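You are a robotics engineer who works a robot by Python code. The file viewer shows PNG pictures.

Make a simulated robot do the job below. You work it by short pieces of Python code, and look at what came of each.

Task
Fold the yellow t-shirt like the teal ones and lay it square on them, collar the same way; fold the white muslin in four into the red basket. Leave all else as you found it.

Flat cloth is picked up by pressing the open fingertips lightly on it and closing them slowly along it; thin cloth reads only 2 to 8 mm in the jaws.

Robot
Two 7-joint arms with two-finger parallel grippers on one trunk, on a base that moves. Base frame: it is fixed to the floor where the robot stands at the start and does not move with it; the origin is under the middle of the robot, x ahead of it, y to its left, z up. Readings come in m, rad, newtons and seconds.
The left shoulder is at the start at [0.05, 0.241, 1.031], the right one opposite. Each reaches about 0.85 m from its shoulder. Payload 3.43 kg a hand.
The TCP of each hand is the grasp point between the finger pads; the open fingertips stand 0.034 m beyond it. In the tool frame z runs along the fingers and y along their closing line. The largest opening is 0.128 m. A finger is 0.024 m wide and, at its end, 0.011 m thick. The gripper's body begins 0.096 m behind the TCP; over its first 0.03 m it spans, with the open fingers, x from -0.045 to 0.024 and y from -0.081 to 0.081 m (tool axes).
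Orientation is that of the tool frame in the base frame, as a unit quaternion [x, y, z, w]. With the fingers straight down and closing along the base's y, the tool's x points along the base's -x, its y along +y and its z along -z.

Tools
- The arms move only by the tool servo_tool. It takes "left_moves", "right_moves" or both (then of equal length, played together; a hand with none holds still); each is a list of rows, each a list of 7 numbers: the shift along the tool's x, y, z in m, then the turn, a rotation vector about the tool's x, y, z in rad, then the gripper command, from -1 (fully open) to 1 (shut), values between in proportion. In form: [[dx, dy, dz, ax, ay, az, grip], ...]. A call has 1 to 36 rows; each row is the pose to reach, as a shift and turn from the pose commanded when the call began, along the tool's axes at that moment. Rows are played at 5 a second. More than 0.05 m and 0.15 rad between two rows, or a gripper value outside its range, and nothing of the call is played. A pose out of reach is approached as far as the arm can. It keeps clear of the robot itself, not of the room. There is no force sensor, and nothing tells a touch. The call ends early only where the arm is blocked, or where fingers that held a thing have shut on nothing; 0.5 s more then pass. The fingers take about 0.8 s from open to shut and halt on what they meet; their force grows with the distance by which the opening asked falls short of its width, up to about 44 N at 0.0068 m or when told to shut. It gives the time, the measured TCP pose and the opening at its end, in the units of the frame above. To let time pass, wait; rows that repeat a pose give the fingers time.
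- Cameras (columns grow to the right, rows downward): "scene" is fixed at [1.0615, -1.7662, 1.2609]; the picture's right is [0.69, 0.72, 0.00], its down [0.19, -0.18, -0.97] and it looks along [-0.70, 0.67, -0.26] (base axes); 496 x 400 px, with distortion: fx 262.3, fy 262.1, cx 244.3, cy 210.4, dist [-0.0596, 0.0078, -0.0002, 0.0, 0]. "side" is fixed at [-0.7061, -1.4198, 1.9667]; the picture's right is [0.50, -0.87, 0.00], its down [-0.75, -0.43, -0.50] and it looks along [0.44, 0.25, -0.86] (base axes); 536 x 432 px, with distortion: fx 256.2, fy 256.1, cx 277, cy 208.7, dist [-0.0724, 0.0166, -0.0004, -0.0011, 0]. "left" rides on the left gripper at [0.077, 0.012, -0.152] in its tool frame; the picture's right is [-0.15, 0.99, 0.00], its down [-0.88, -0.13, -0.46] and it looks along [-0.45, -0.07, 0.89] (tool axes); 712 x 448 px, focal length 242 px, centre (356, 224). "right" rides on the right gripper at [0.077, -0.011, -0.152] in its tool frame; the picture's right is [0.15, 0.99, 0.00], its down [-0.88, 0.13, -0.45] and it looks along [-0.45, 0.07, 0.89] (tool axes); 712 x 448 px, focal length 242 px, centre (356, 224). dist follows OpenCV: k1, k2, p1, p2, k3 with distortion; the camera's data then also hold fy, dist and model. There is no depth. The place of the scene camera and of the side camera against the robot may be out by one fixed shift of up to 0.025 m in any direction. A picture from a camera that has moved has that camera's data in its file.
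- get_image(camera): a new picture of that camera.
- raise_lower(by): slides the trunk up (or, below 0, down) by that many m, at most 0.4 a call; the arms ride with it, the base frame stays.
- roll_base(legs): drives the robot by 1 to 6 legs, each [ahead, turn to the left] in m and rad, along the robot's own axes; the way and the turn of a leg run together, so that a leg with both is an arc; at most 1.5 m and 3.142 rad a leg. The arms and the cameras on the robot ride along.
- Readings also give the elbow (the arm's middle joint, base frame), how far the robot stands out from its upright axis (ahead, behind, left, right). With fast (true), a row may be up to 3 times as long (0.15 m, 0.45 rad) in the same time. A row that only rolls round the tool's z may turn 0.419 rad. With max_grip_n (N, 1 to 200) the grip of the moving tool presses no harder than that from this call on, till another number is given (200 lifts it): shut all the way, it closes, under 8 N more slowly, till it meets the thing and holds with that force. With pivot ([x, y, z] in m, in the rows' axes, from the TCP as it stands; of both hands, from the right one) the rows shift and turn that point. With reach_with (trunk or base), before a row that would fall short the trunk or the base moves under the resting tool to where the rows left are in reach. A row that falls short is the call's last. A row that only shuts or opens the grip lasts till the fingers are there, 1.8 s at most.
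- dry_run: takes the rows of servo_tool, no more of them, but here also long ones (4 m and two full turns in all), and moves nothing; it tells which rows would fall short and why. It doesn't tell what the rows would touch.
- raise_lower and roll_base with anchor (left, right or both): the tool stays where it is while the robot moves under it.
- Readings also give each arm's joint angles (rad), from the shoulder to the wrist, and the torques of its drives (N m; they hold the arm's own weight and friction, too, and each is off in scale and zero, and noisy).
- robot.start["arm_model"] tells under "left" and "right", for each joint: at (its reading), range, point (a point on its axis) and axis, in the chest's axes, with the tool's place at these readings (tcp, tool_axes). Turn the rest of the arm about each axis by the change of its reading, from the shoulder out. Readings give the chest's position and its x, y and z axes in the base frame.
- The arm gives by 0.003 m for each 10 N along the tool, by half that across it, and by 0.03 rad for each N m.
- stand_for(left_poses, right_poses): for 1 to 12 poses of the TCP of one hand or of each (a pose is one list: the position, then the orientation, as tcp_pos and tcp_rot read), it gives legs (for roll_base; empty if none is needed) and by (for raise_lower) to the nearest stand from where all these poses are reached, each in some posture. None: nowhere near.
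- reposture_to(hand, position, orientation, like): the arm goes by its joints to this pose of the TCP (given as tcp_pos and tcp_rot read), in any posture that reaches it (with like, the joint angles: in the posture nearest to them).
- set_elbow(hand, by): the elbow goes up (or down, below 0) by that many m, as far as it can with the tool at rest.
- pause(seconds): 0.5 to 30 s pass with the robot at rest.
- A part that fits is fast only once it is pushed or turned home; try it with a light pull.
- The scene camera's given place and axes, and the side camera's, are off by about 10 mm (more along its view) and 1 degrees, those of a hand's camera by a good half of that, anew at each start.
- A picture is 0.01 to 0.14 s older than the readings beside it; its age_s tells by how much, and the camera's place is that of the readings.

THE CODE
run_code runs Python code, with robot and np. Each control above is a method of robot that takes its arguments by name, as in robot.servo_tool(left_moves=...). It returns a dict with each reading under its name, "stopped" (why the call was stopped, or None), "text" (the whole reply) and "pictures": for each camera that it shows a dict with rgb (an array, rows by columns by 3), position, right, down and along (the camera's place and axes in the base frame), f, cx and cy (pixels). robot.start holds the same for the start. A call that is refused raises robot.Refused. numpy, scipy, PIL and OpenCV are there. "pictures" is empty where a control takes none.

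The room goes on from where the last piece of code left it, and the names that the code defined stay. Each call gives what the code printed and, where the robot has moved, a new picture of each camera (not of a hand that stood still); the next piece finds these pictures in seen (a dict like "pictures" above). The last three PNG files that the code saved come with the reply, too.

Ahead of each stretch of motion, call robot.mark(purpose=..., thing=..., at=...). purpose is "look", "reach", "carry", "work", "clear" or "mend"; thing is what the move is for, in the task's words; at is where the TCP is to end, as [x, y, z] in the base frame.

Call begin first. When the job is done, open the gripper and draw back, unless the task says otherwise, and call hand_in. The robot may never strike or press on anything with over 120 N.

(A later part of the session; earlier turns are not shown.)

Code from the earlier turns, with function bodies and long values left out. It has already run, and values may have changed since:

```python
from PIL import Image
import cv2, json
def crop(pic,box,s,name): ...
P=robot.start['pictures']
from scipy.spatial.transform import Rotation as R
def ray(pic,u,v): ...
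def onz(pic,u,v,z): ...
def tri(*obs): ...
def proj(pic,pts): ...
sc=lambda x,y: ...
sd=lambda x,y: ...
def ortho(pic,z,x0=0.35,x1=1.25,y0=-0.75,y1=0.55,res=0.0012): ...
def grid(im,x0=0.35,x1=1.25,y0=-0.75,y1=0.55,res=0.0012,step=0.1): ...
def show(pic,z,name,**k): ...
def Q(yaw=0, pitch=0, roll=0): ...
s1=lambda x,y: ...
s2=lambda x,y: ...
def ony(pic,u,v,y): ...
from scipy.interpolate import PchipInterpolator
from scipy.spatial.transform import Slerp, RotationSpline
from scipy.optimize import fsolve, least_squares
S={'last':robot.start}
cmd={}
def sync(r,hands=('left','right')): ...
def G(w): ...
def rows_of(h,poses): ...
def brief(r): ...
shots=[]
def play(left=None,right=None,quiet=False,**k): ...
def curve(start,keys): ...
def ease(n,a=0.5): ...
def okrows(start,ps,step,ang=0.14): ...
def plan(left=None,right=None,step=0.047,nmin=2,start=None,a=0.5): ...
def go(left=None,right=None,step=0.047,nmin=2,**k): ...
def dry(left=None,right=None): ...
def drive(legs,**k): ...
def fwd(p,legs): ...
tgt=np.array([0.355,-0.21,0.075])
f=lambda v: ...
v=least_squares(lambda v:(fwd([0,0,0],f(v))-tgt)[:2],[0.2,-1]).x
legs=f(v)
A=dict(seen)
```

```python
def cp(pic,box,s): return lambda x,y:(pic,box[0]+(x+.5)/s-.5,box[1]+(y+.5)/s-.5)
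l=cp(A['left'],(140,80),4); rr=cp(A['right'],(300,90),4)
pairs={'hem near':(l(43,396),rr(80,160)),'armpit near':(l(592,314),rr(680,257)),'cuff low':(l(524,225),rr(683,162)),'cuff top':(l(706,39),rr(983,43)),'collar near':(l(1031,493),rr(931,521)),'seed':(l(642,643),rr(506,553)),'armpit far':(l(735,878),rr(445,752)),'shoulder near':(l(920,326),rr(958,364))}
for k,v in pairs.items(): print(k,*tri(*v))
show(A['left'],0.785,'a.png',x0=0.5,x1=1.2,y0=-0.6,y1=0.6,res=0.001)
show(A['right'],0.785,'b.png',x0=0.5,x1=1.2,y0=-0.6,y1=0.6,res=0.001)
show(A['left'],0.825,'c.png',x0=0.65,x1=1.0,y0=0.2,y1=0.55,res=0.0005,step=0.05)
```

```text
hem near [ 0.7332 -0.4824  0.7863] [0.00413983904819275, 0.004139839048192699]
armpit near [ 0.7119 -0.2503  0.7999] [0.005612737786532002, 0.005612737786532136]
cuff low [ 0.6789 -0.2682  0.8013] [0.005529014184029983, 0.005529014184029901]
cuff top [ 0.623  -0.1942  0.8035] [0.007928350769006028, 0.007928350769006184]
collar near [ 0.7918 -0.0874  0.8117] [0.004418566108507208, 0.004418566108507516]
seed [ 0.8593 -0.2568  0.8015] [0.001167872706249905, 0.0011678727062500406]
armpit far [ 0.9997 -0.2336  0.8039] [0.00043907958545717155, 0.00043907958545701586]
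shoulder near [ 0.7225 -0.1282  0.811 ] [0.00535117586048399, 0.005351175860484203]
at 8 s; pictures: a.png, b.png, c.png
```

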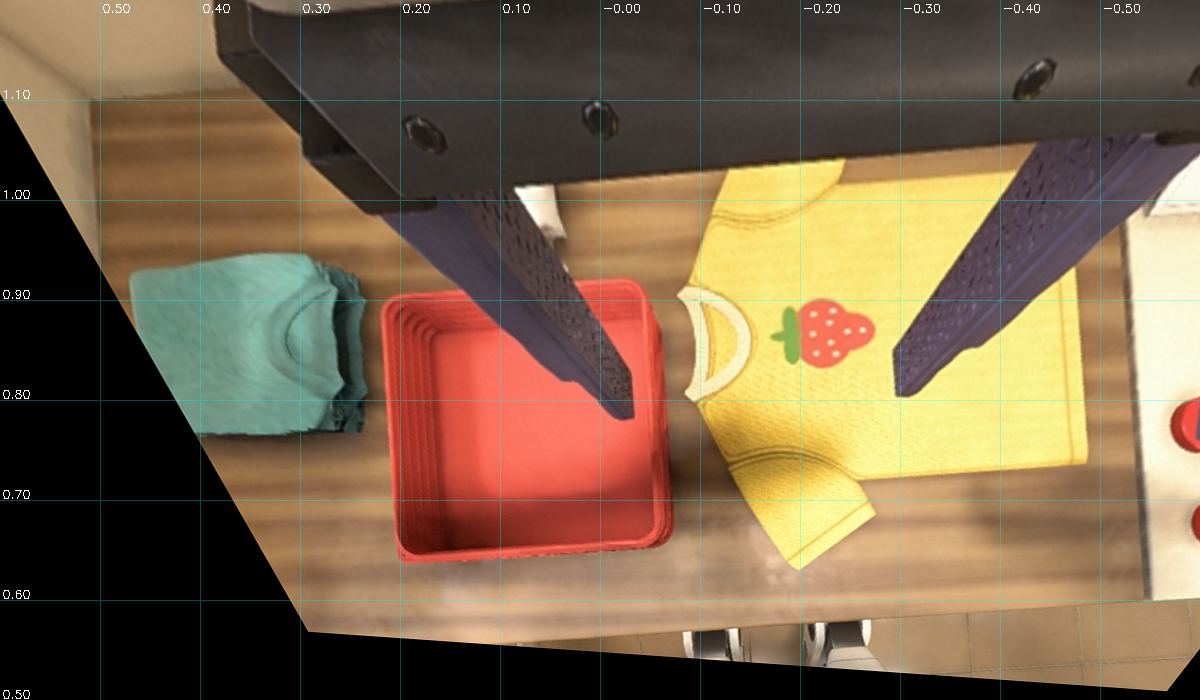

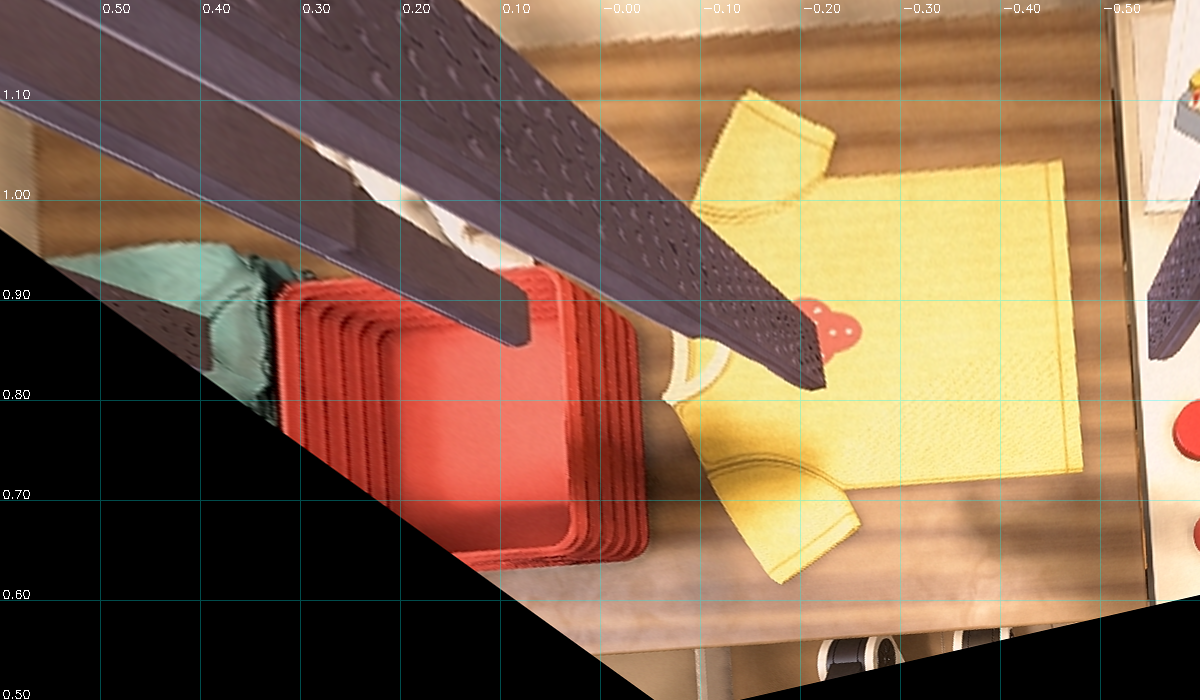

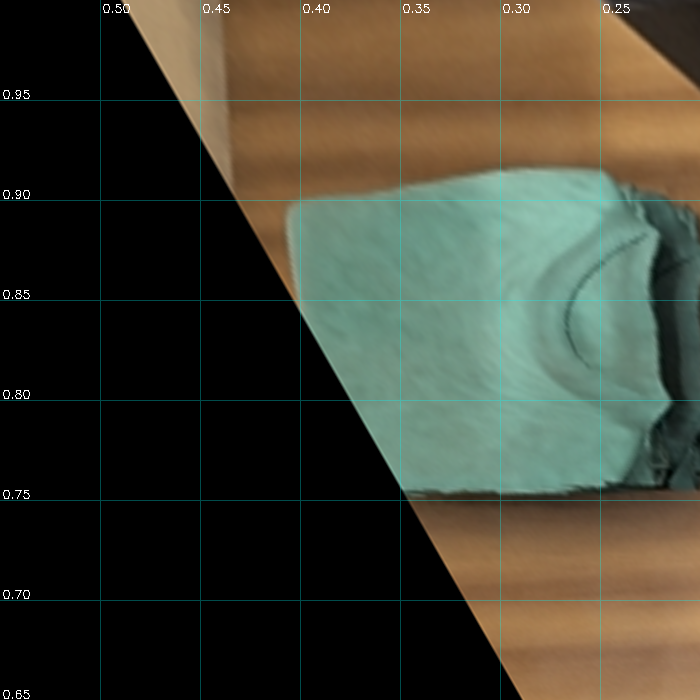

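```python
from PIL import ImageDraw
r=S['last']
ims=[]
for h in ('left','right'):
    p=np.array(r[h+'_tcp_pos']);q=R.from_quat(r[h+'_tcp_rot'])
    pts=[p+q.apply([sx*0.012,sy*0.064,0.034]) for sy in (-1,1) for sx in (1,-1)]
    uv,_=proj(A[h],pts);print(h,uv)
    Rm=q.inv().as_matrix()
    print(Rm@(A[h]['position']-p),Rm@A[h]['right'],Rm@A[h]['down'],Rm@A[h]['along'])
    box=(240,170,480,250);s=5
    im=Image.fromarray(A[h]['rgb']).crop(box).resize((240*s,80*s),Image.BICUBIC);d=ImageDraw.Draw(im)
    for u,v in uv:
        x=(u-box[0]+.5)*s;y=(v-box[1]+.5)*s;d.ellipse((x-3,y-3,x+3,y+3),outline=(0,255,0))
    ims.append(np.array(im))
Image.fromarray(np.vstack(ims)).save('a.png')
```

```text
left [[277.9568 203.1621]
 [285.9783 228.3687]
 [434.0124 181.3174]
 [434.0239 208.7725]]
[ 0.0785  0.0114 -0.1525] [-0.1463  0.9893  0.001 ] [-0.8793 -0.1296 -0.4583] [-0.4533 -0.068   0.8888]
right [[279.0191 181.4763]
 [278.9233 208.9547]
 [435.109  203.4392]
 [427.0205 228.6656]]
[ 0.0782 -0.0123 -0.1524] [ 0.1469  0.9892 -0.0008] [-0.8799  0.1303 -0.457 ] [-0.452   0.0678  0.8894]
at 8 s; pictures: a.png
```

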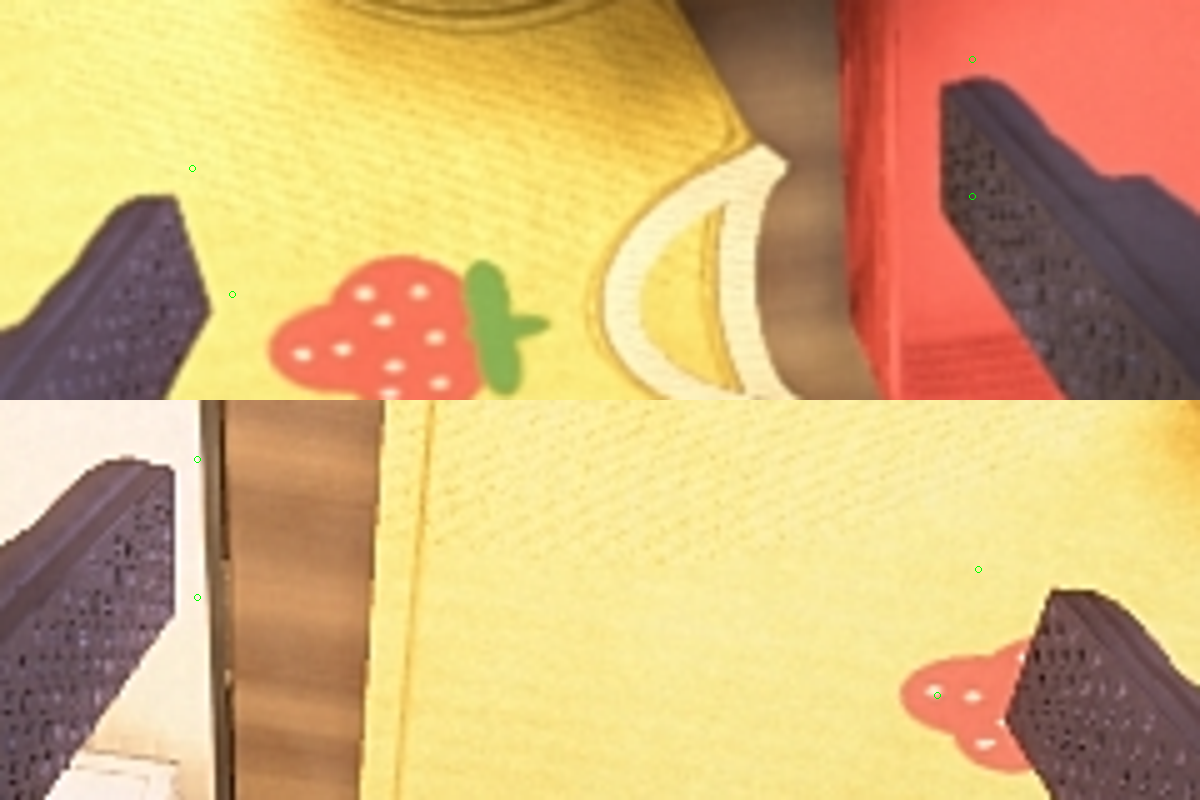

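```python
CAL={'left':np.zeros(6),'right':np.zeros(6)}
def fix(pic,c):
    B=np.array([pic['right'],pic['down'],pic['along']]).T
    B2=B@R.from_rotvec(c[3:6]).as_matrix()
    o=dict(pic);o['position']=np.array(pic['position'])+B@c[:3];o['right'],o['down'],o['along']=B2.T
    return o
# cameras in tool frame
TC={}
for h in ('left','right'):
    p=np.array(robot.start[h+'_tcp_pos']);q=R.from_quat(robot.start[h+'_tcp_rot']).inv()
    TC[h]=dict(position=q.apply(P[h]['position']-p),right=q.apply(P[h]['right']),down=q.apply(P[h]['down']),along=q.apply(P[h]['along']),f=242.4,cx=356.,cy=224.)
ft=lambda x,y:(240+(x+.5)/5-.5,170+(y+.5)/5-.5)
tips={'left':[ft(175,196),ft(211,311),ft(941,87),ft(941,211)],'right':[ft(174,70),ft(174,213),ft(1052,190),ft(1005,321)]}
screws={'left':[(173,344),(247,336),(434,315),(517,306)],'right':[(113,367),(247,378),(537,402),(641,410)]}
pl=cp(P['left'],(20,260),4);pr=cp(P['right'],(180,260),3)
OBS=[]  # (kind,[(hand,pic,u,v)])
for k,(a,b) in pairs.items(): OBS.append(['t',[('left',*a),('right',*b)]])
OBS[3][1]+= [('left',*pl(988,139)),('right',*pr(756,212))]
OBS[2][1]+= [('right',*pr(610,264))]
def solve(OBS,verbose=True):
    pts0=[tri(*[(fix(p,CAL[h]),u,v) for h,p,u,v in o[1]])[0] for o in OBS]
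    x0=np.r_[CAL['left'],CAL['right'],0.785,0.024,-0.105,0.022,0.045,0.012,np.ravel(pts0)]
    def res(x):
        c={'left':x[:6],'right':x[6:12]};zt=x[12];sx,sz,s1_,s2_,fw=x[13:18];pts=x[18:].reshape(-1,3);out=[]
        for h in c:
            out+=list(c[h][:3]/[0.006,0.006,0.012])+list(c[h][3:]/0.011)
            cam=fix(TC[h],c[h])
            out+=list(((proj(cam,[[a*fw,b*0.064,0.034] for b in (-1,1) for a in (1,-1)])[0]-tips[h])/0.8).ravel())
            out+=list(((proj(cam,[[sx,y,sz] for y in (-s2_,-s1_,s1_,s2_)])[0]-screws[h])/2.5).ravel())
        out+=[(sx-0.024)/0.002,(fw-0.012)/0.001]
        for (kind,ob),X in zip(OBS,pts):
            if kind=='t': out.append((X[2]-zt)/0.0015)
            for h,p,u,v in ob: out+=list((proj(fix(p,c[h]),X)[0][0]-[u,v])/0.6)
        return np.array(out)
    s=least_squares(res,x0,loss='soft_l1',x_scale=0.01)
    cov=np.linalg.pinv(s.jac.T@s.jac)
    CAL['left']=s.x[:6];CAL['right']=s.x[6:12]
    if verbose: print(CAL,'zt',s.x[12],'+-',np.sqrt(cov[12,12]),s.x[13:18],'rms',np.sqrt(np.mean(s.fun**2)),np.abs(s.fun).max())
    return s
s=solve(OBS);print(s.x[18:].reshape(-1,3));print(np.round(s.fun,1))
```

```text
{'left': array([ 0.001 , -0.0037, -0.0032, -0.0031,  0.0148,  0.0035]), 'right': array([-0.0037, -0.0055,  0.0219, -0.0055,  0.0003,  0.0022])} zt 0.7787990909676703 +- 0.0018942392640471626 [ 0.0244 -0.1039  0.0282  0.0514  0.0112] rms 0.5294768042408756 2.5991995605519
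[[ 0.7367 -0.4815  0.778 ]
 [ 0.7189 -0.2504  0.7785]
 [ 0.6845 -0.2684  0.779 ]
 [ 0.6272 -0.1915  0.7789]
 [ 0.8078 -0.0747  0.7785]
 [ 0.8721 -0.2565  0.7788]
 [ 1.021  -0.2313  0.779 ]
 [ 0.7327 -0.1198  0.7797]]
[ 0.2 -0.6 -0.3 -0.3  1.3  0.3 -0.3 -0.3  0.2 -0.2 -0.2 -0.2  0.1 -0.1  0.1  0.3 -0.3  0.2  0.2  0.1 -0.1 -0.1 -0.6 -0.9  1.8 -0.5  0.   0.2  0.
  0.   0.4  0.2 -0.2  0.2 -0.   0.1  0.2 -0.3 -0.  -0.2 -0.5 -0.   0.3  0.3  0.2 -0.8 -0.5 -0.4  0.1  0.3  0.2 -0.2 -0.2 -0.1  0.1  0.2  0.1  1.2
  0.5  0.2 -1.8 -2.6  0.6  0.1  0.2  0.3 -0.2 -0.5 -0.2 -0.2  0.3  0.3 -0.2 -0.1 -0.5 -0.   0.7  0.  -0.   0.5  0.2 -0.5  0.1  0.2 -0.4 -0.3  0.3
  0.6  0.4  0.3 -0.3 -0.7]
at 8 s; pictures: none, as the robot has not moved
```

```python
TH=0.077
RW=R.from_euler('z',TH)
W=lambda u,v,z: RW.apply([u,v,z])
Wi=lambda p: RW.inv().apply(p)
def C(h,pics=None): return fix((pics or seen)[h],CAL[h])
def ortho(pic,z,x0=0.35,x1=1.25,y0=-0.75,y1=0.55,res=0.0012):
    xs=np.arange(x1,x0,-res);ys=np.arange(y1,y0,-res)
    X,Y=np.meshgrid(xs,ys,indexing='ij')
    uv,d=proj(pic,RW.apply(np.stack([X.ravel(),Y.ravel(),np.full(X.size,z)],1)))
    uv[d<0.01]=-10
    m=uv.reshape(X.shape+(2,)).astype(np.float32)
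    return cv2.remap(pic['rgb'],m[...,0],m[...,1],cv2.INTER_CUBIC)
ZT=0.778
show(C('left',A),ZT,'a.png',x0=0.5,x1=1.2,y0=-0.65,y1=0.55,res=0.001)
show(C('right',A),ZT,'b.png',x0=0.5,x1=1.2,y0=-0.65,y1=0.55,res=0.001)
ta=cp(A['left'],(560,140),7)
for k,v in {'hem near':(80,160),'hem far':(45,703),'armpit near':(680,257),'armpit far':(445,752),'cuff top near':(983,43),'cuff top far':(503,856),'cuff low near':(683,162),'cuff low far':(401,794),'collar near':(931,521),'shoulder near':(958,364)}.items():
    print(k,Wi(onz(C('right',A),*rr(*v)[1:],ZT)))
print('collar far',Wi(onz(C('left',A),*l(1045,685)[1:],ZT)))
crop(A['right'],(600,230,712,330),8,'c.png')
```

```text
hem near [ 0.6974 -0.5371  0.778 ]
hem far [ 1.0006 -0.5403  0.778 ]
armpit near [ 0.6976 -0.3048  0.778 ]
armpit far [ 1.0007 -0.3084  0.778 ]
cuff top near [ 0.611  -0.2381  0.778 ]
cuff top far [ 1.0943 -0.2422  0.778 ]
cuff low near [ 0.6635 -0.3193  0.778 ]
cuff low far [ 1.0438 -0.3231  0.778 ]
collar near [ 0.7991 -0.1366  0.778 ]
shoulder near [ 0.7227 -0.1735  0.778 ]
collar far [ 0.902  -0.1361  0.778 ]
at 8 s; pictures: a.png, b.png, c.png
```

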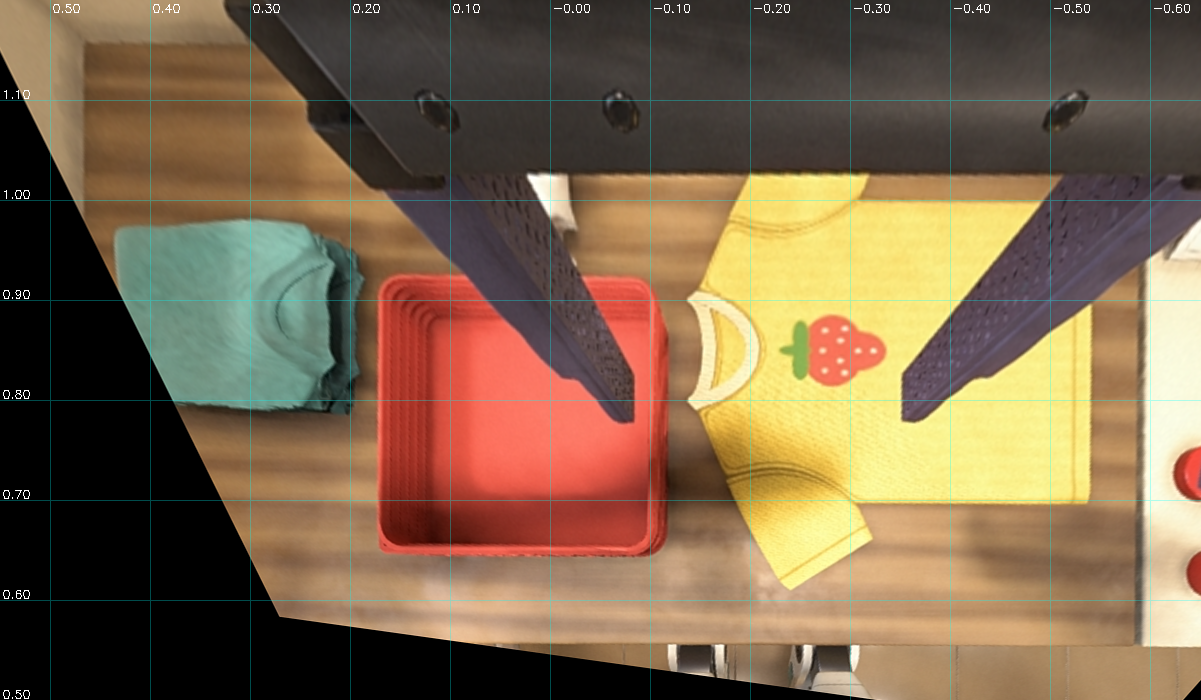

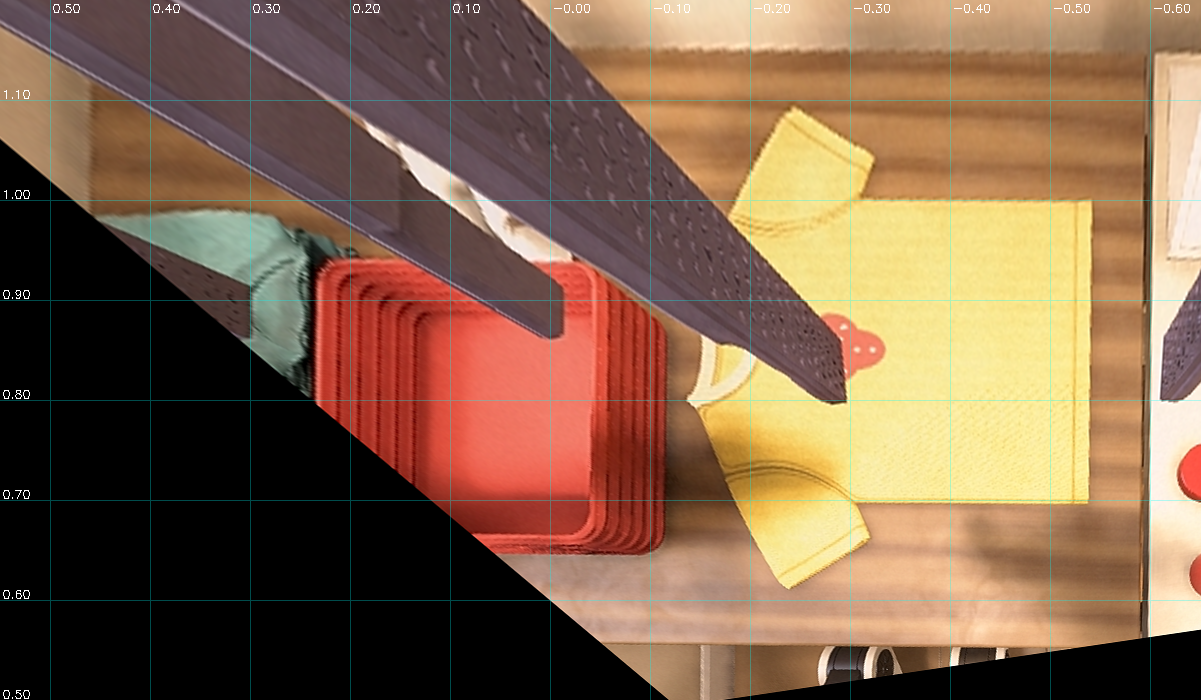

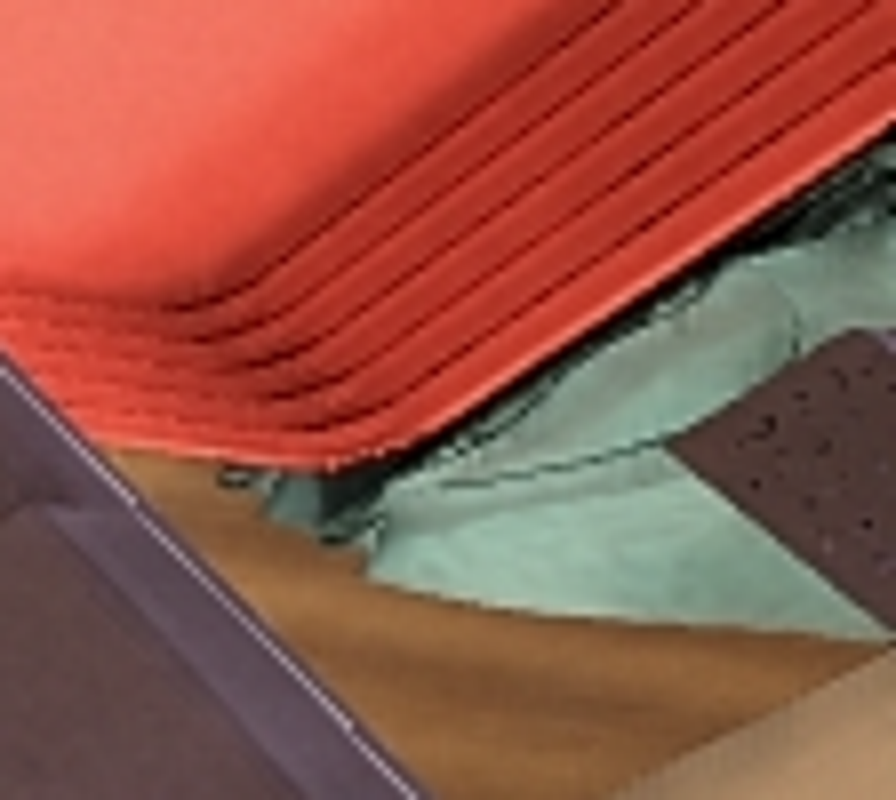

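```python
cl=C('left',A);cr=C('right',A)
ta=cp(cl,(560,140),7);tb=cp(cr,(600,230),8)
for n,a,b in [('collar far',(175,722),(375,495)),('neck line end',(205,718),(425,488)),('far shoulder',(243,823),(365,578)),('far fold',(960,718),(885,638))]:
    p,e=tri(ta(*a),tb(*b));print(n,Wi(p),e)
for n,a,b in [('rim near right',(cl,416,104),(cr,636,146)),('rim far left',(cl,562,238),(cr,641,288)),('rim far right',(cl,421,254),(cr,535,272))]:
    p,e=tri(a,b);print(n,Wi(p),e)
show(cl,0.812,'a.png',x0=0.7,x1=1.05,y0=0.12,y1=0.47,res=0.0005,step=0.05)
```

```text
collar far [0.9189 0.19   0.8039] [0.0020958706450368942, 0.002095870645036779]
neck line end [0.9119 0.1915 0.8089] [0.00029755270162843116, 0.0002975527016284695]
far shoulder [0.9501 0.213  0.8077] [0.0007839694423151978, 0.0007839694423150208]
far fold [0.9623 0.4154 0.7911] [0.004198181261943132, 0.004198181261943101]
rim near right [ 0.6442 -0.1064  0.8095] [0.0033467811968344616, 0.003346781196834617]
rim far left [0.8882 0.1276 0.8249] [0.00323026052679847, 0.0032302605267987327]
rim far right [ 0.8786 -0.11    0.8304] [0.0013241721638746597, 0.0013241721638744969]
at 8 s; pictures: a.png
```

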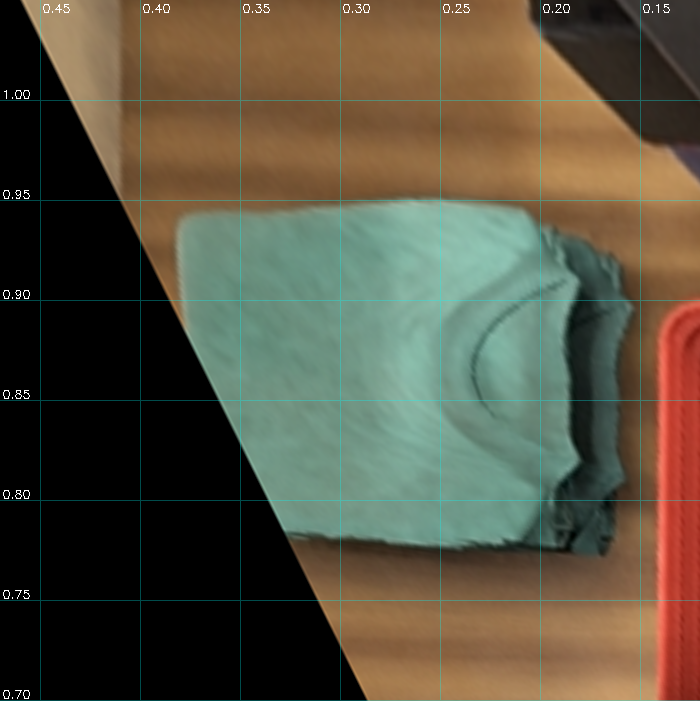

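```python
def QW(yaw=0,pitch=0,roll=0): return RW*Q(yaw,pitch,roll)
def T(u,v,h,q,w):
    # pose with the fingertips' middle at (u,v) and h above the table; opening w (0 = shut)
    return (W(u,v,ZT+h)-q.apply([0,0,0.034]),q,G(w))
def tip(h,r=None):
    r=r or S['last'];p=Wi(np.array(r[h+'_tcp_pos'])+R.from_quat(r[h+'_tcp_rot']).apply([0,0,0.034]));p[2]-=ZT;return p
qL=QW(np.radians(-60));qR=QW(0)
pl_=plan(left=[T(0.646,-0.234,0.025,qL,0.042)],right=[T(0.71,-0.507,0.025,qR,0.042)])
dry(**pl_)
robot.mark(purpose='reach',thing='yellow t-shirt',at=[float(x) for x in T(0.646,-0.234,0,qL,0)[0]])
r=play(**pl_)
print(tip('left'),tip('right'),r['left_joint torques'],r['right_joint torques'])
```

```text
every row is in reach
t 10.2 stopped None
  left [ 0.6621 -0.1839  0.8369] err [ 0.     -0.0003 -0.0001] w 0.042 elbow [0.679, 0.114, 1.109] q [1.836, 0.241, -1.658, 2.039, -1.347, 1.438, -2.417]
  right [ 0.7471 -0.4507  0.8365] err [ 0.0002  0.0002 -0.0005] w 0.0418 elbow [0.572, -0.651, 1.212] q [-0.532, 2.339, 0.445, 2.157, 2.04, -1.058, 0.838]
  base [0.3571, -0.2077, 0.085] chest [0.3579, -0.2086, 1.0301]
[ 0.6459 -0.2343  0.0249] [ 0.7102 -0.5068  0.0245] [10.6, 1.32, 5.47, -1.29, -0.09, -0.06, -0.06] [8.38, 4.76, 5.19, -1.88, -0.13, -0.07, -0.04]
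at 10 s; pictures: scene, right, left, side
```

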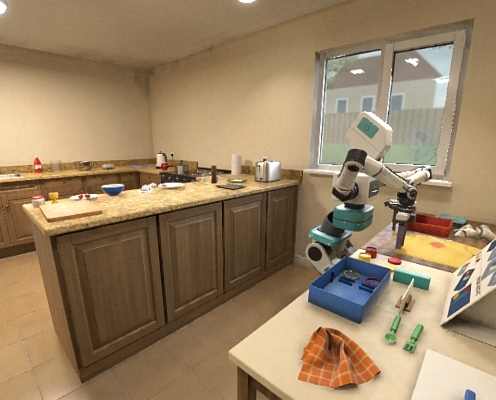

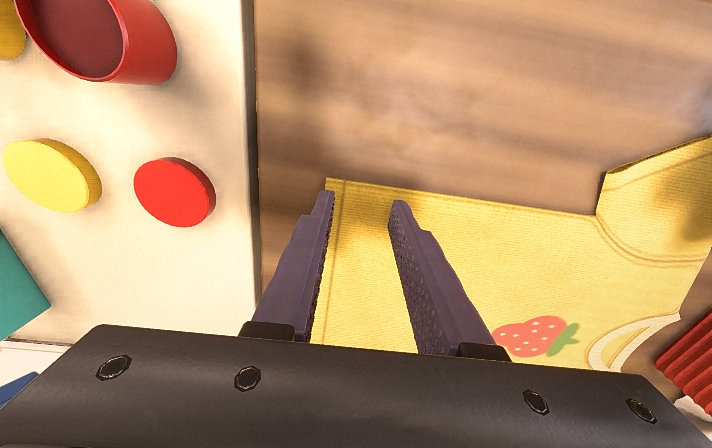

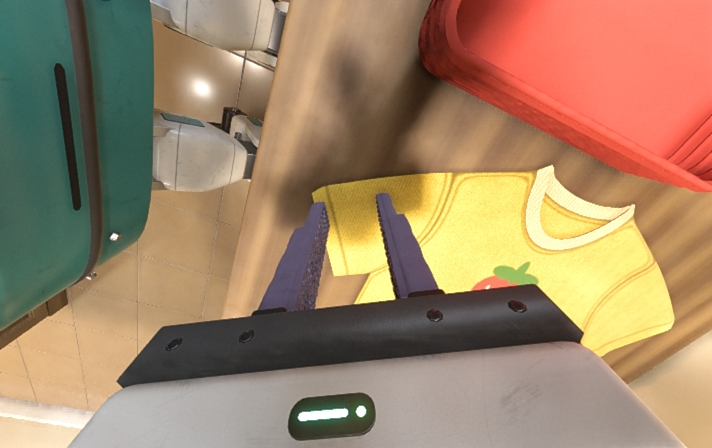

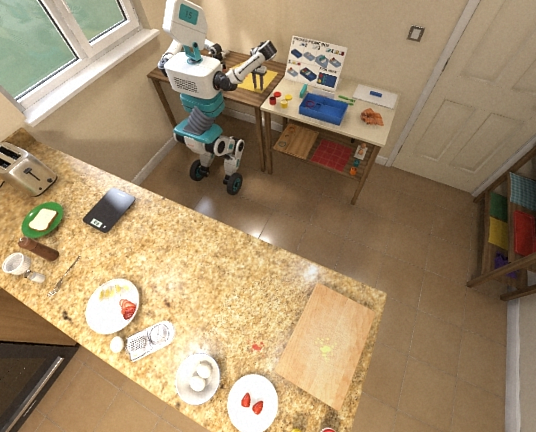

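```python
B=dict(seen)
crop(B['left'],(290,150,690,370),3,'a.png')
crop(B['right'],(300,120,712,380),3,'b.png')
```

```text
at 10 s; pictures: a.png, b.png
```

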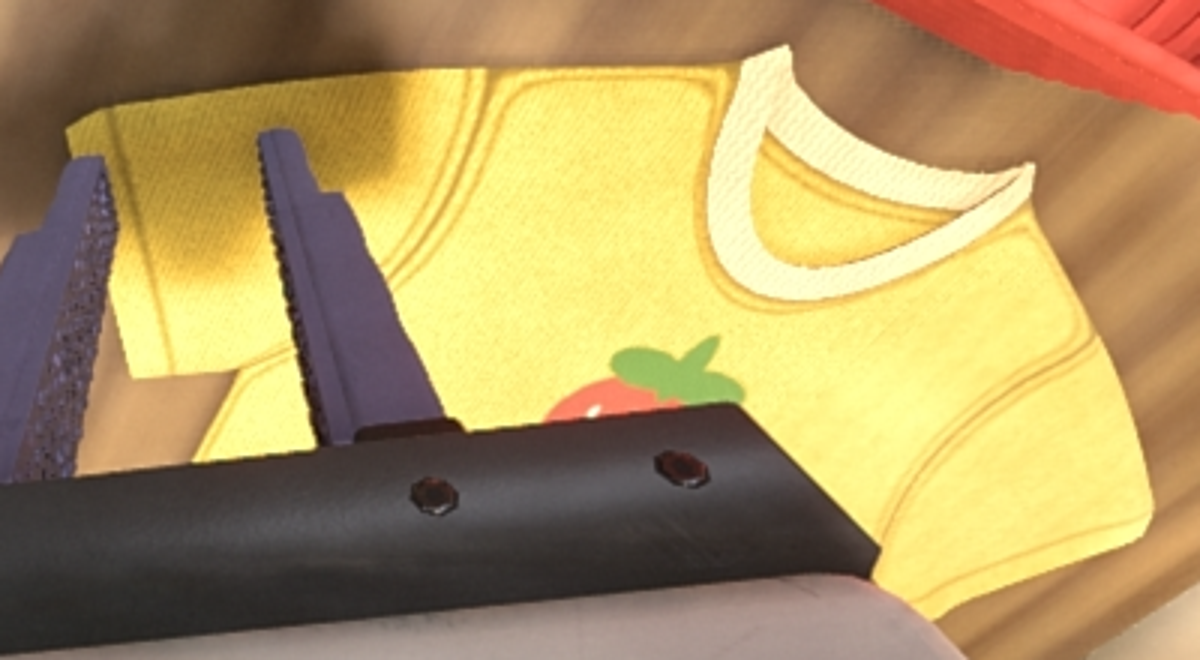

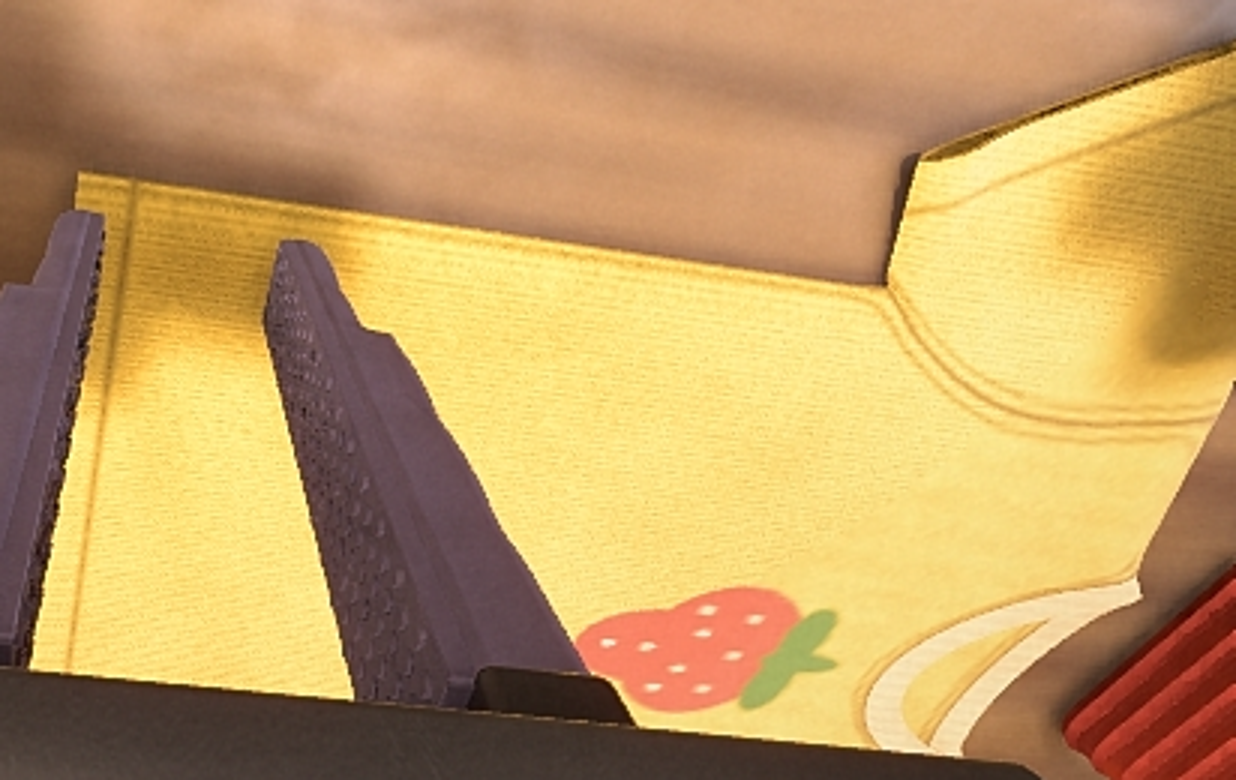

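```python
bl=cp(B['left'],(290,150),3);br=cp(B['right'],(300,120),3)
OBS[0][1].append(('right',*br(78,172)))
OBS[1][1].append(('right',*br(887,287)));OBS[1][1].append(('left',*bl(238,370)))
OBS[2][1].append(('right',*br(918,157)));OBS[2][1].append(('left',*bl(131,378)))
OBS[3][1].append(('left',*bl(66,128)))
OBS[4][1].append(('left',*bl(788,43)));OBS[4][1].append(('right',*br(1143,597)))
OBS[5][1].append(('right',*br(608,643)))
OBS[7][1].append(('left',*bl(486,69)));OBS[7][1].append(('right',*br(1217,414)))
OBS.append(['t',[('left',*l(1045,685)),('left',*bl(1034,163))]])
OBS.append(['t',[('left',*l(839,619)),('left',*bl(717,335)),('right',*br(837,664))]])
OBS.append(['t',[('left',*l(692,595)),('right',*br(707,610))]])
OBS.append(['t',[('right',*rr(503,856)),('left',*bl(1146,533))]])
s=solve(OBS);print(Wi(s.x[18:].reshape(-1,3)))
def foot(h,z=None):
    p,q,g=cmd[h];w=(1-g)*0.064
    return [Wi(p+q.apply([a*0.012,b*(w/2+c*0.011),0.034]))[:2] for b in (-1,1) for a,c in ((1,0),(1,1),(-1,1),(-1,0))]
def show2(pic,z,name,pts=(),polys=(),**k):
    step=k.pop('step',0.05)
    im=grid(ortho(pic,z,**k),step=step,**k)
    f=lambda p:(int(round((k['y1']-p[1])/k['res'])),int(round((k['x1']-p[0])/k['res'])))
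    for p in pts: cv2.circle(im,f(p),3,(0,0,255),-1)
    for pl in polys: cv2.polylines(im,[np.array([f(p) for p in pl])],True,(0,0,255),1)
    if name: Image.fromarray(im).save(name)
    return im
F=foot('left');a=show2(C('left',B),s.x[12],None,polys=[F[:4],F[4:]],x0=0.55,x1=0.8,y0=-0.35,y1=-0.1,res=0.0005)
F=foot('right');b=show2(C('right',B),s.x[12],None,polys=[F[:4],F[4:]],x0=0.6,x1=0.85,y0=-0.62,y1=-0.37,res=0.0005)
Image.fromarray(np.hstack([a[:500],b[:500]])).save('a.png')
```

```text
{'left': array([ 0.002 , -0.0028, -0.0044,  0.0025,  0.0099,  0.0006]), 'right': array([-0.0043, -0.0051,  0.0211, -0.0029,  0.0022, -0.0012])} zt 0.7805945941936694 +- 0.0009845245146942524 [ 0.0234 -0.104   0.0289  0.0526  0.0113] rms 0.7171403947403215 4.741924477959856
[[ 0.6956 -0.5375  0.7805]
 [ 0.695  -0.3062  0.7804]
 [ 0.6591 -0.3221  0.7818]
 [ 0.6085 -0.2403  0.7803]
 [ 0.7972 -0.1376  0.7798]
 [ 0.847  -0.3232  0.7812]
 [ 0.9961 -0.3094  0.7807]
 [ 0.7194 -0.1771  0.7799]
 [ 0.8973 -0.1383  0.7803]
 [ 0.847  -0.2293  0.7807]
 [ 0.8253 -0.2943  0.781 ]
 [ 1.0866 -0.2443  0.7809]]
at 10 s; pictures: a.png
```

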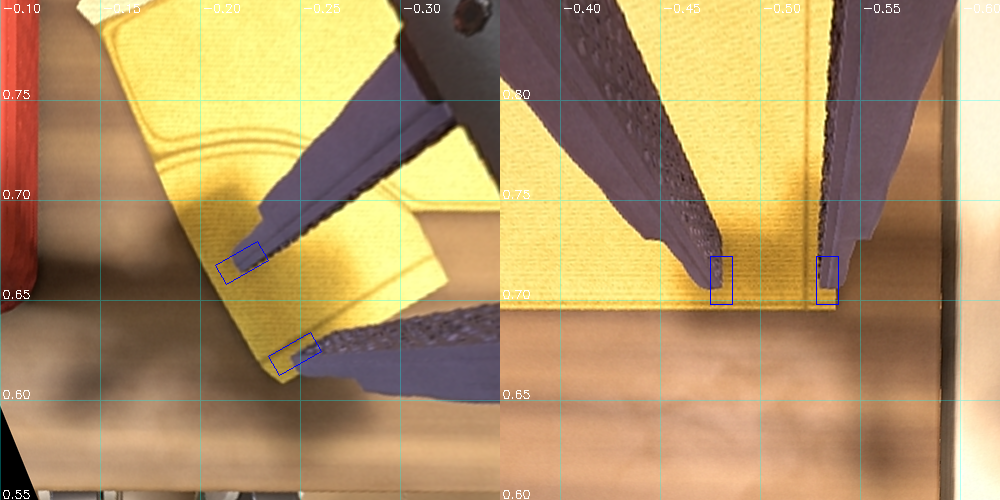

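```python
r=go(left=[T(0.644,-0.235,-0.001,qL,0.042)],right=[T(0.708,-0.507,-0.001,qR,0.042)],nmin=4)
print(tip('left'),tip('right'),r['left_joint torques'],r['right_joint torques'])
```

```text
t 11.4 stopped None
  left [ 0.6613 -0.1845  0.8162] err [0.0011 0.0003 0.0052] w 0.042 elbow [0.682, 0.112, 1.097] q [1.798, 0.236, -1.695, 2.049, -1.407, 1.405, -2.403]
  right [ 0.7454 -0.4501  0.8161] err [0.0005 0.0009 0.0051] w 0.0418 elbow [0.582, -0.652, 1.203] q [-0.597, 2.33, 0.449, 2.175, 1.963, -1.018, 0.888]
  base [0.3571, -0.2076, 0.085] chest [0.3569, -0.208, 1.0308]
[ 0.6452 -0.235   0.0042] [ 0.7087 -0.5062  0.0041] [8.4, -0.21, 2.66, -0.34, -0.23, -0.68, 0.05] [5.56, 4.18, 2.85, -0.22, 0.09, 0.26, -0.01]
at 11 s; pictures: scene, right, left, side
```

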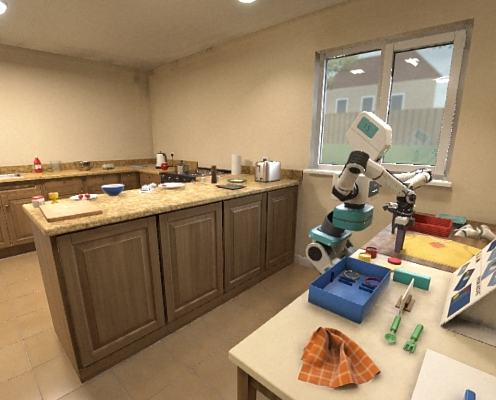

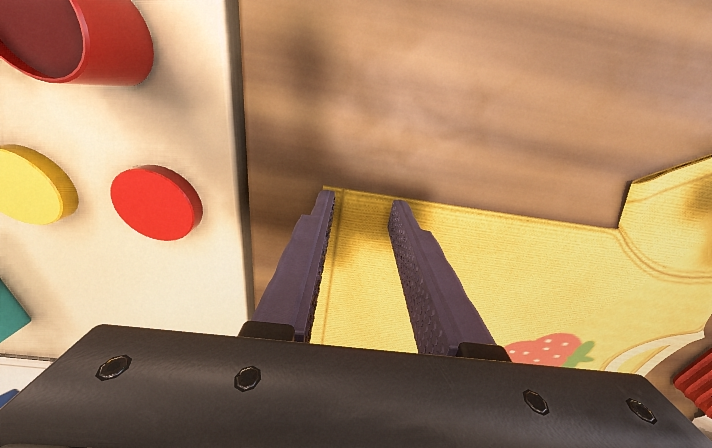

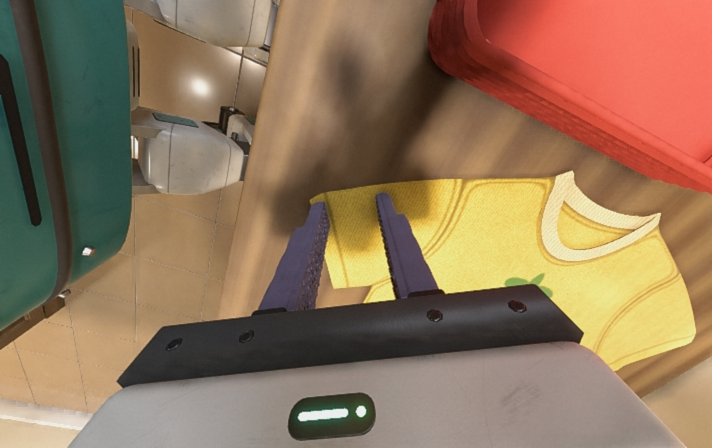

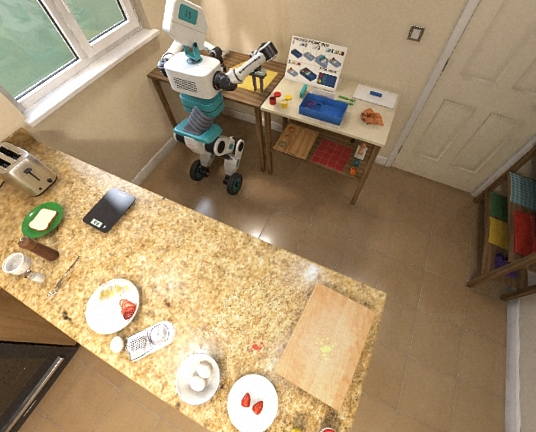

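```python
ws=[0.036,0.030,0.024,0.018,0.013,0,0]
r=play(left=[T(0.644,-0.235,0.0015,qL,w) for w in ws],right=[T(0.708,-0.507,0.0015,qR,w) for w in ws])
print(tip('left'),tip('right'))
def two(name='a.png',box=(236,130,476,310),s=3,pics=None):
    pics=pics or seen
    Image.fromarray(np.hstack([np.array(Image.fromarray(pics[h]['rgb']).crop(box).resize(((box[2]-box[0])*s,(box[3]-box[1])*s),Image.BICUBIC)) for h in ('left','right') if h in pics])).save(name)
two(pics=r['pictures'])
```

```text
t 19.0 stopped None
  left [ 0.6611 -0.1852  0.8164] err [ 0.0009 -0.0004  0.0029] w 0.0051 elbow [0.682, 0.113, 1.096] q [1.796, 0.237, -1.691, 2.051, -1.405, 1.405, -2.407]
  right [ 0.7457 -0.45    0.8164] err [0.0008 0.001  0.0029] w 0.0044 elbow [0.582, -0.652, 1.202] q [-0.593, 2.33, 0.45, 2.173, 1.969, -1.021, 0.888]
  base [0.3571, -0.2076, 0.085] chest [0.3575, -0.2083, 1.0303]
[ 0.6448 -0.2357  0.0044] [ 0.709  -0.5062  0.0044]
at 19 s; pictures: scene, right, left, side, a.png
```

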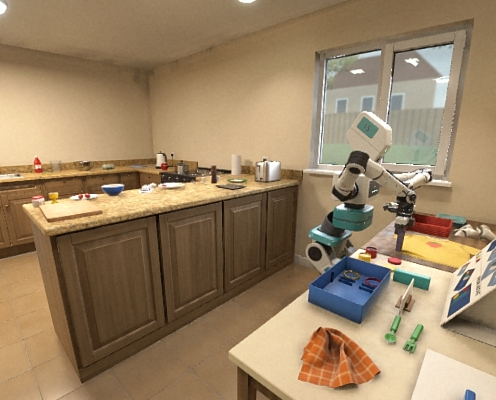

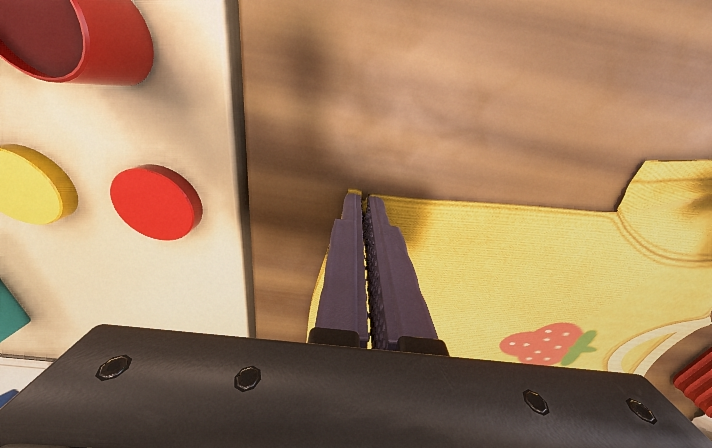

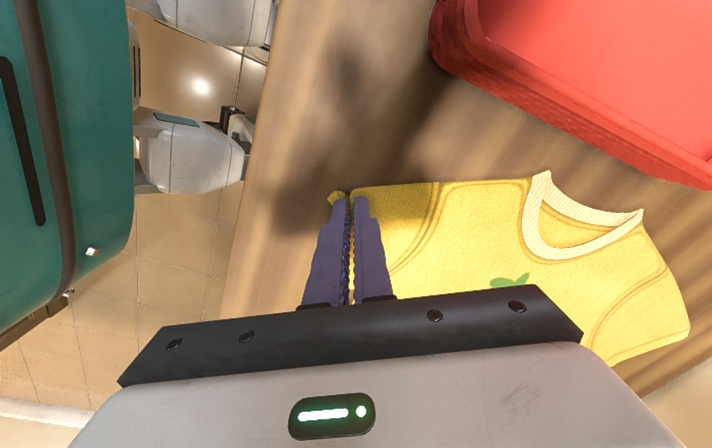

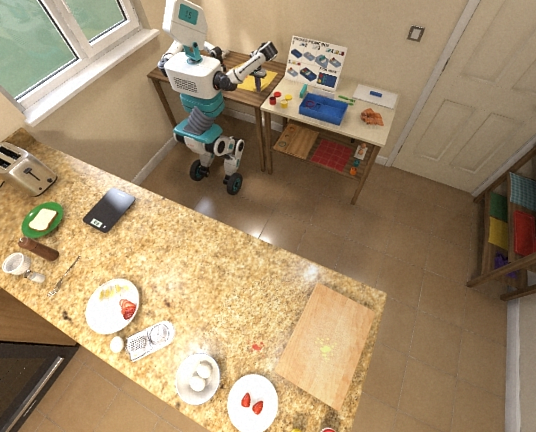

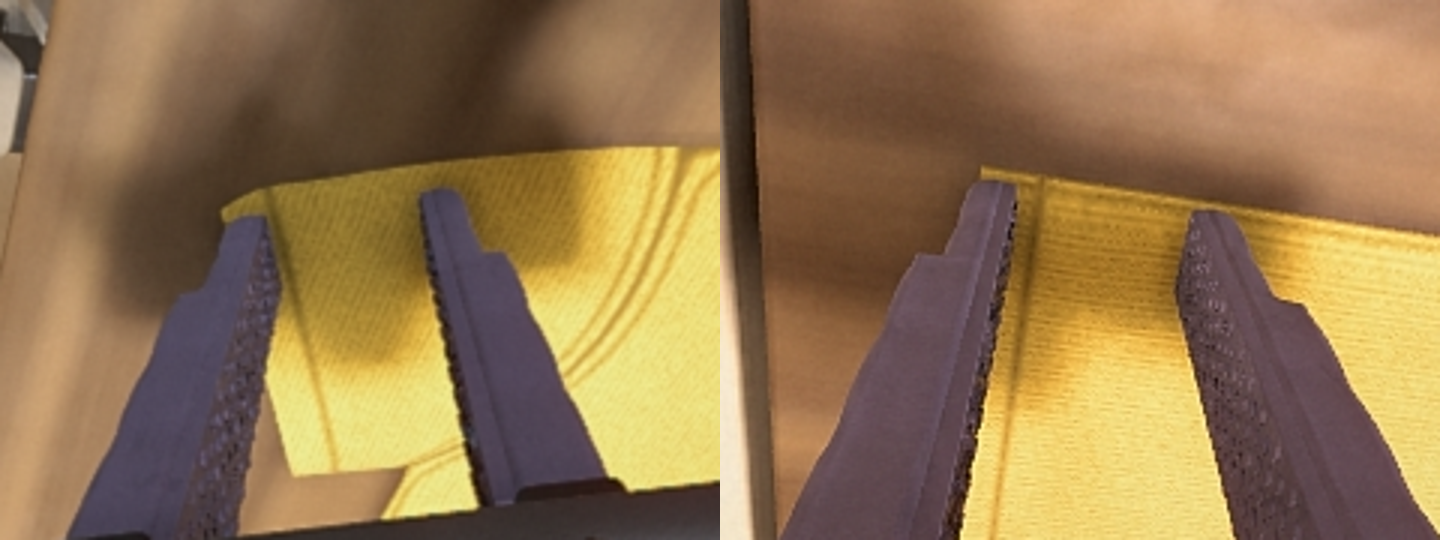

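```python
L=[T(0.655,-0.240,0.10,qL,0),T(0.645,-0.240,0.28,qL,0),T(0.60,-0.240,0.44,qL,0)]
Rr=[T(0.700,-0.500,0.075,qR,0),T(0.66,-0.500,0.235,qR,0),T(0.60,-0.500,0.392,qR,0)]
pl_=plan(left=L,right=Rr,step=0.035)
print(len(pl_['left']),[round(float(np.linalg.norm((a[0]+a[1].apply([0,0,.034]))-(b[0]+b[1].apply([0,0,.034])))),3) for a,b in zip(pl_['left'],pl_['right'])])
d=dry(**pl_)
if 'every row is in reach' in d['text']:
    robot.mark(purpose='work',thing='yellow t-shirt',at=[float(x) for x in L[-1][0]])
    r=play(**pl_)
```

```text
17 [0.276, 0.272, 0.267, 0.264, 0.263, 0.262, 0.262, 0.262, 0.262, 0.262, 0.262, 0.262, 0.263, 0.263, 0.264, 0.264, 0.264]
left hand would fall short: row 16, 17 (row 16: the arm would meet the robot's body; short by 0.011 m and 0.0 rad; the last pose is in reach with the trunk moved by 0.15 m; with reach_with the robot looks for a place from which the rows are in reach)
at 19 s; pictures: scene, side
```

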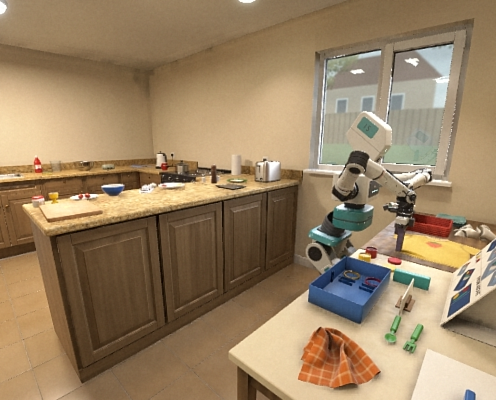

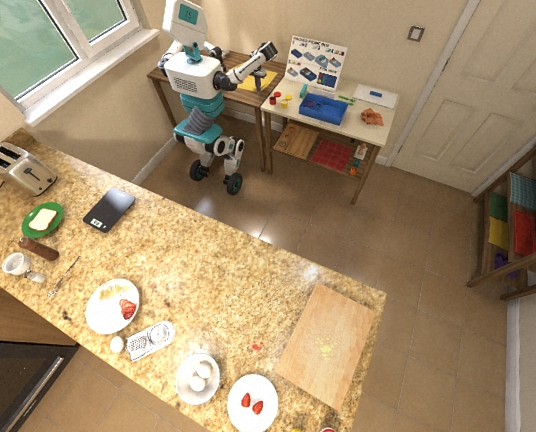

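```python
def QT(yaw=0,pitch=0,roll=0):
    # yaw first, then lean about the table's axes: pitch>0 tips point away from robot; roll>0 tips point to +v
    return RW*R.from_euler('x',roll)*R.from_euler('y',-pitch)*R.from_euler('z',yaw)*R.from_quat([0,1,0,0])
yl=np.radians(-60)
L=[T(0.655,-0.240,0.10,qL,0),T(0.645,-0.240,0.28,QT(yl,-0.08),0),T(0.60,-0.240,0.44,QT(yl,-0.18),0)]
Rr=[T(0.700,-0.501,0.075,qR,0),T(0.66,-0.501,0.235,qR,0),T(0.60,-0.501,0.392,qR,0)]
pl_=plan(left=L,right=Rr,step=0.035)
L2=[T(0.68,-0.24,0.37,QT(yl,0),0),T(0.8,-0.24,0.25,QT(yl,0.15),0),T(0.93,-0.24,0.11,QT(yl,0.35),0),T(0.82,-0.24,0.01,QT(yl,0),0)]
R2=[T(0.68,-0.501,0.32,QT(0,0),0),T(0.8,-0.501,0.2,QT(0,0.15),0),T(0.93,-0.501,0.06,QT(0,0.3),0),T(0.87,-0.501,0.01,QT(0,0),0)]
d=dry(left=pl_['left']+L2,right=pl_['right']+R2)
if 'every row is in reach' in d['text']:
    robot.mark(purpose='work',thing='yellow t-shirt',at=[float(x) for x in L[-1][0]])
    r=play(**pl_)
```

```text
left hand would fall short: row 15, 16, 17, 18, 20, 21 (row 15: joint 6, 7 at its end (1 is at the shoulder); short by 0.017 m and 0.017 rad; another posture of the arm reaches the last pose; with reach_with the robot looks for a place from which the rows are in reach)
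at 19 s; pictures: scene, side
```

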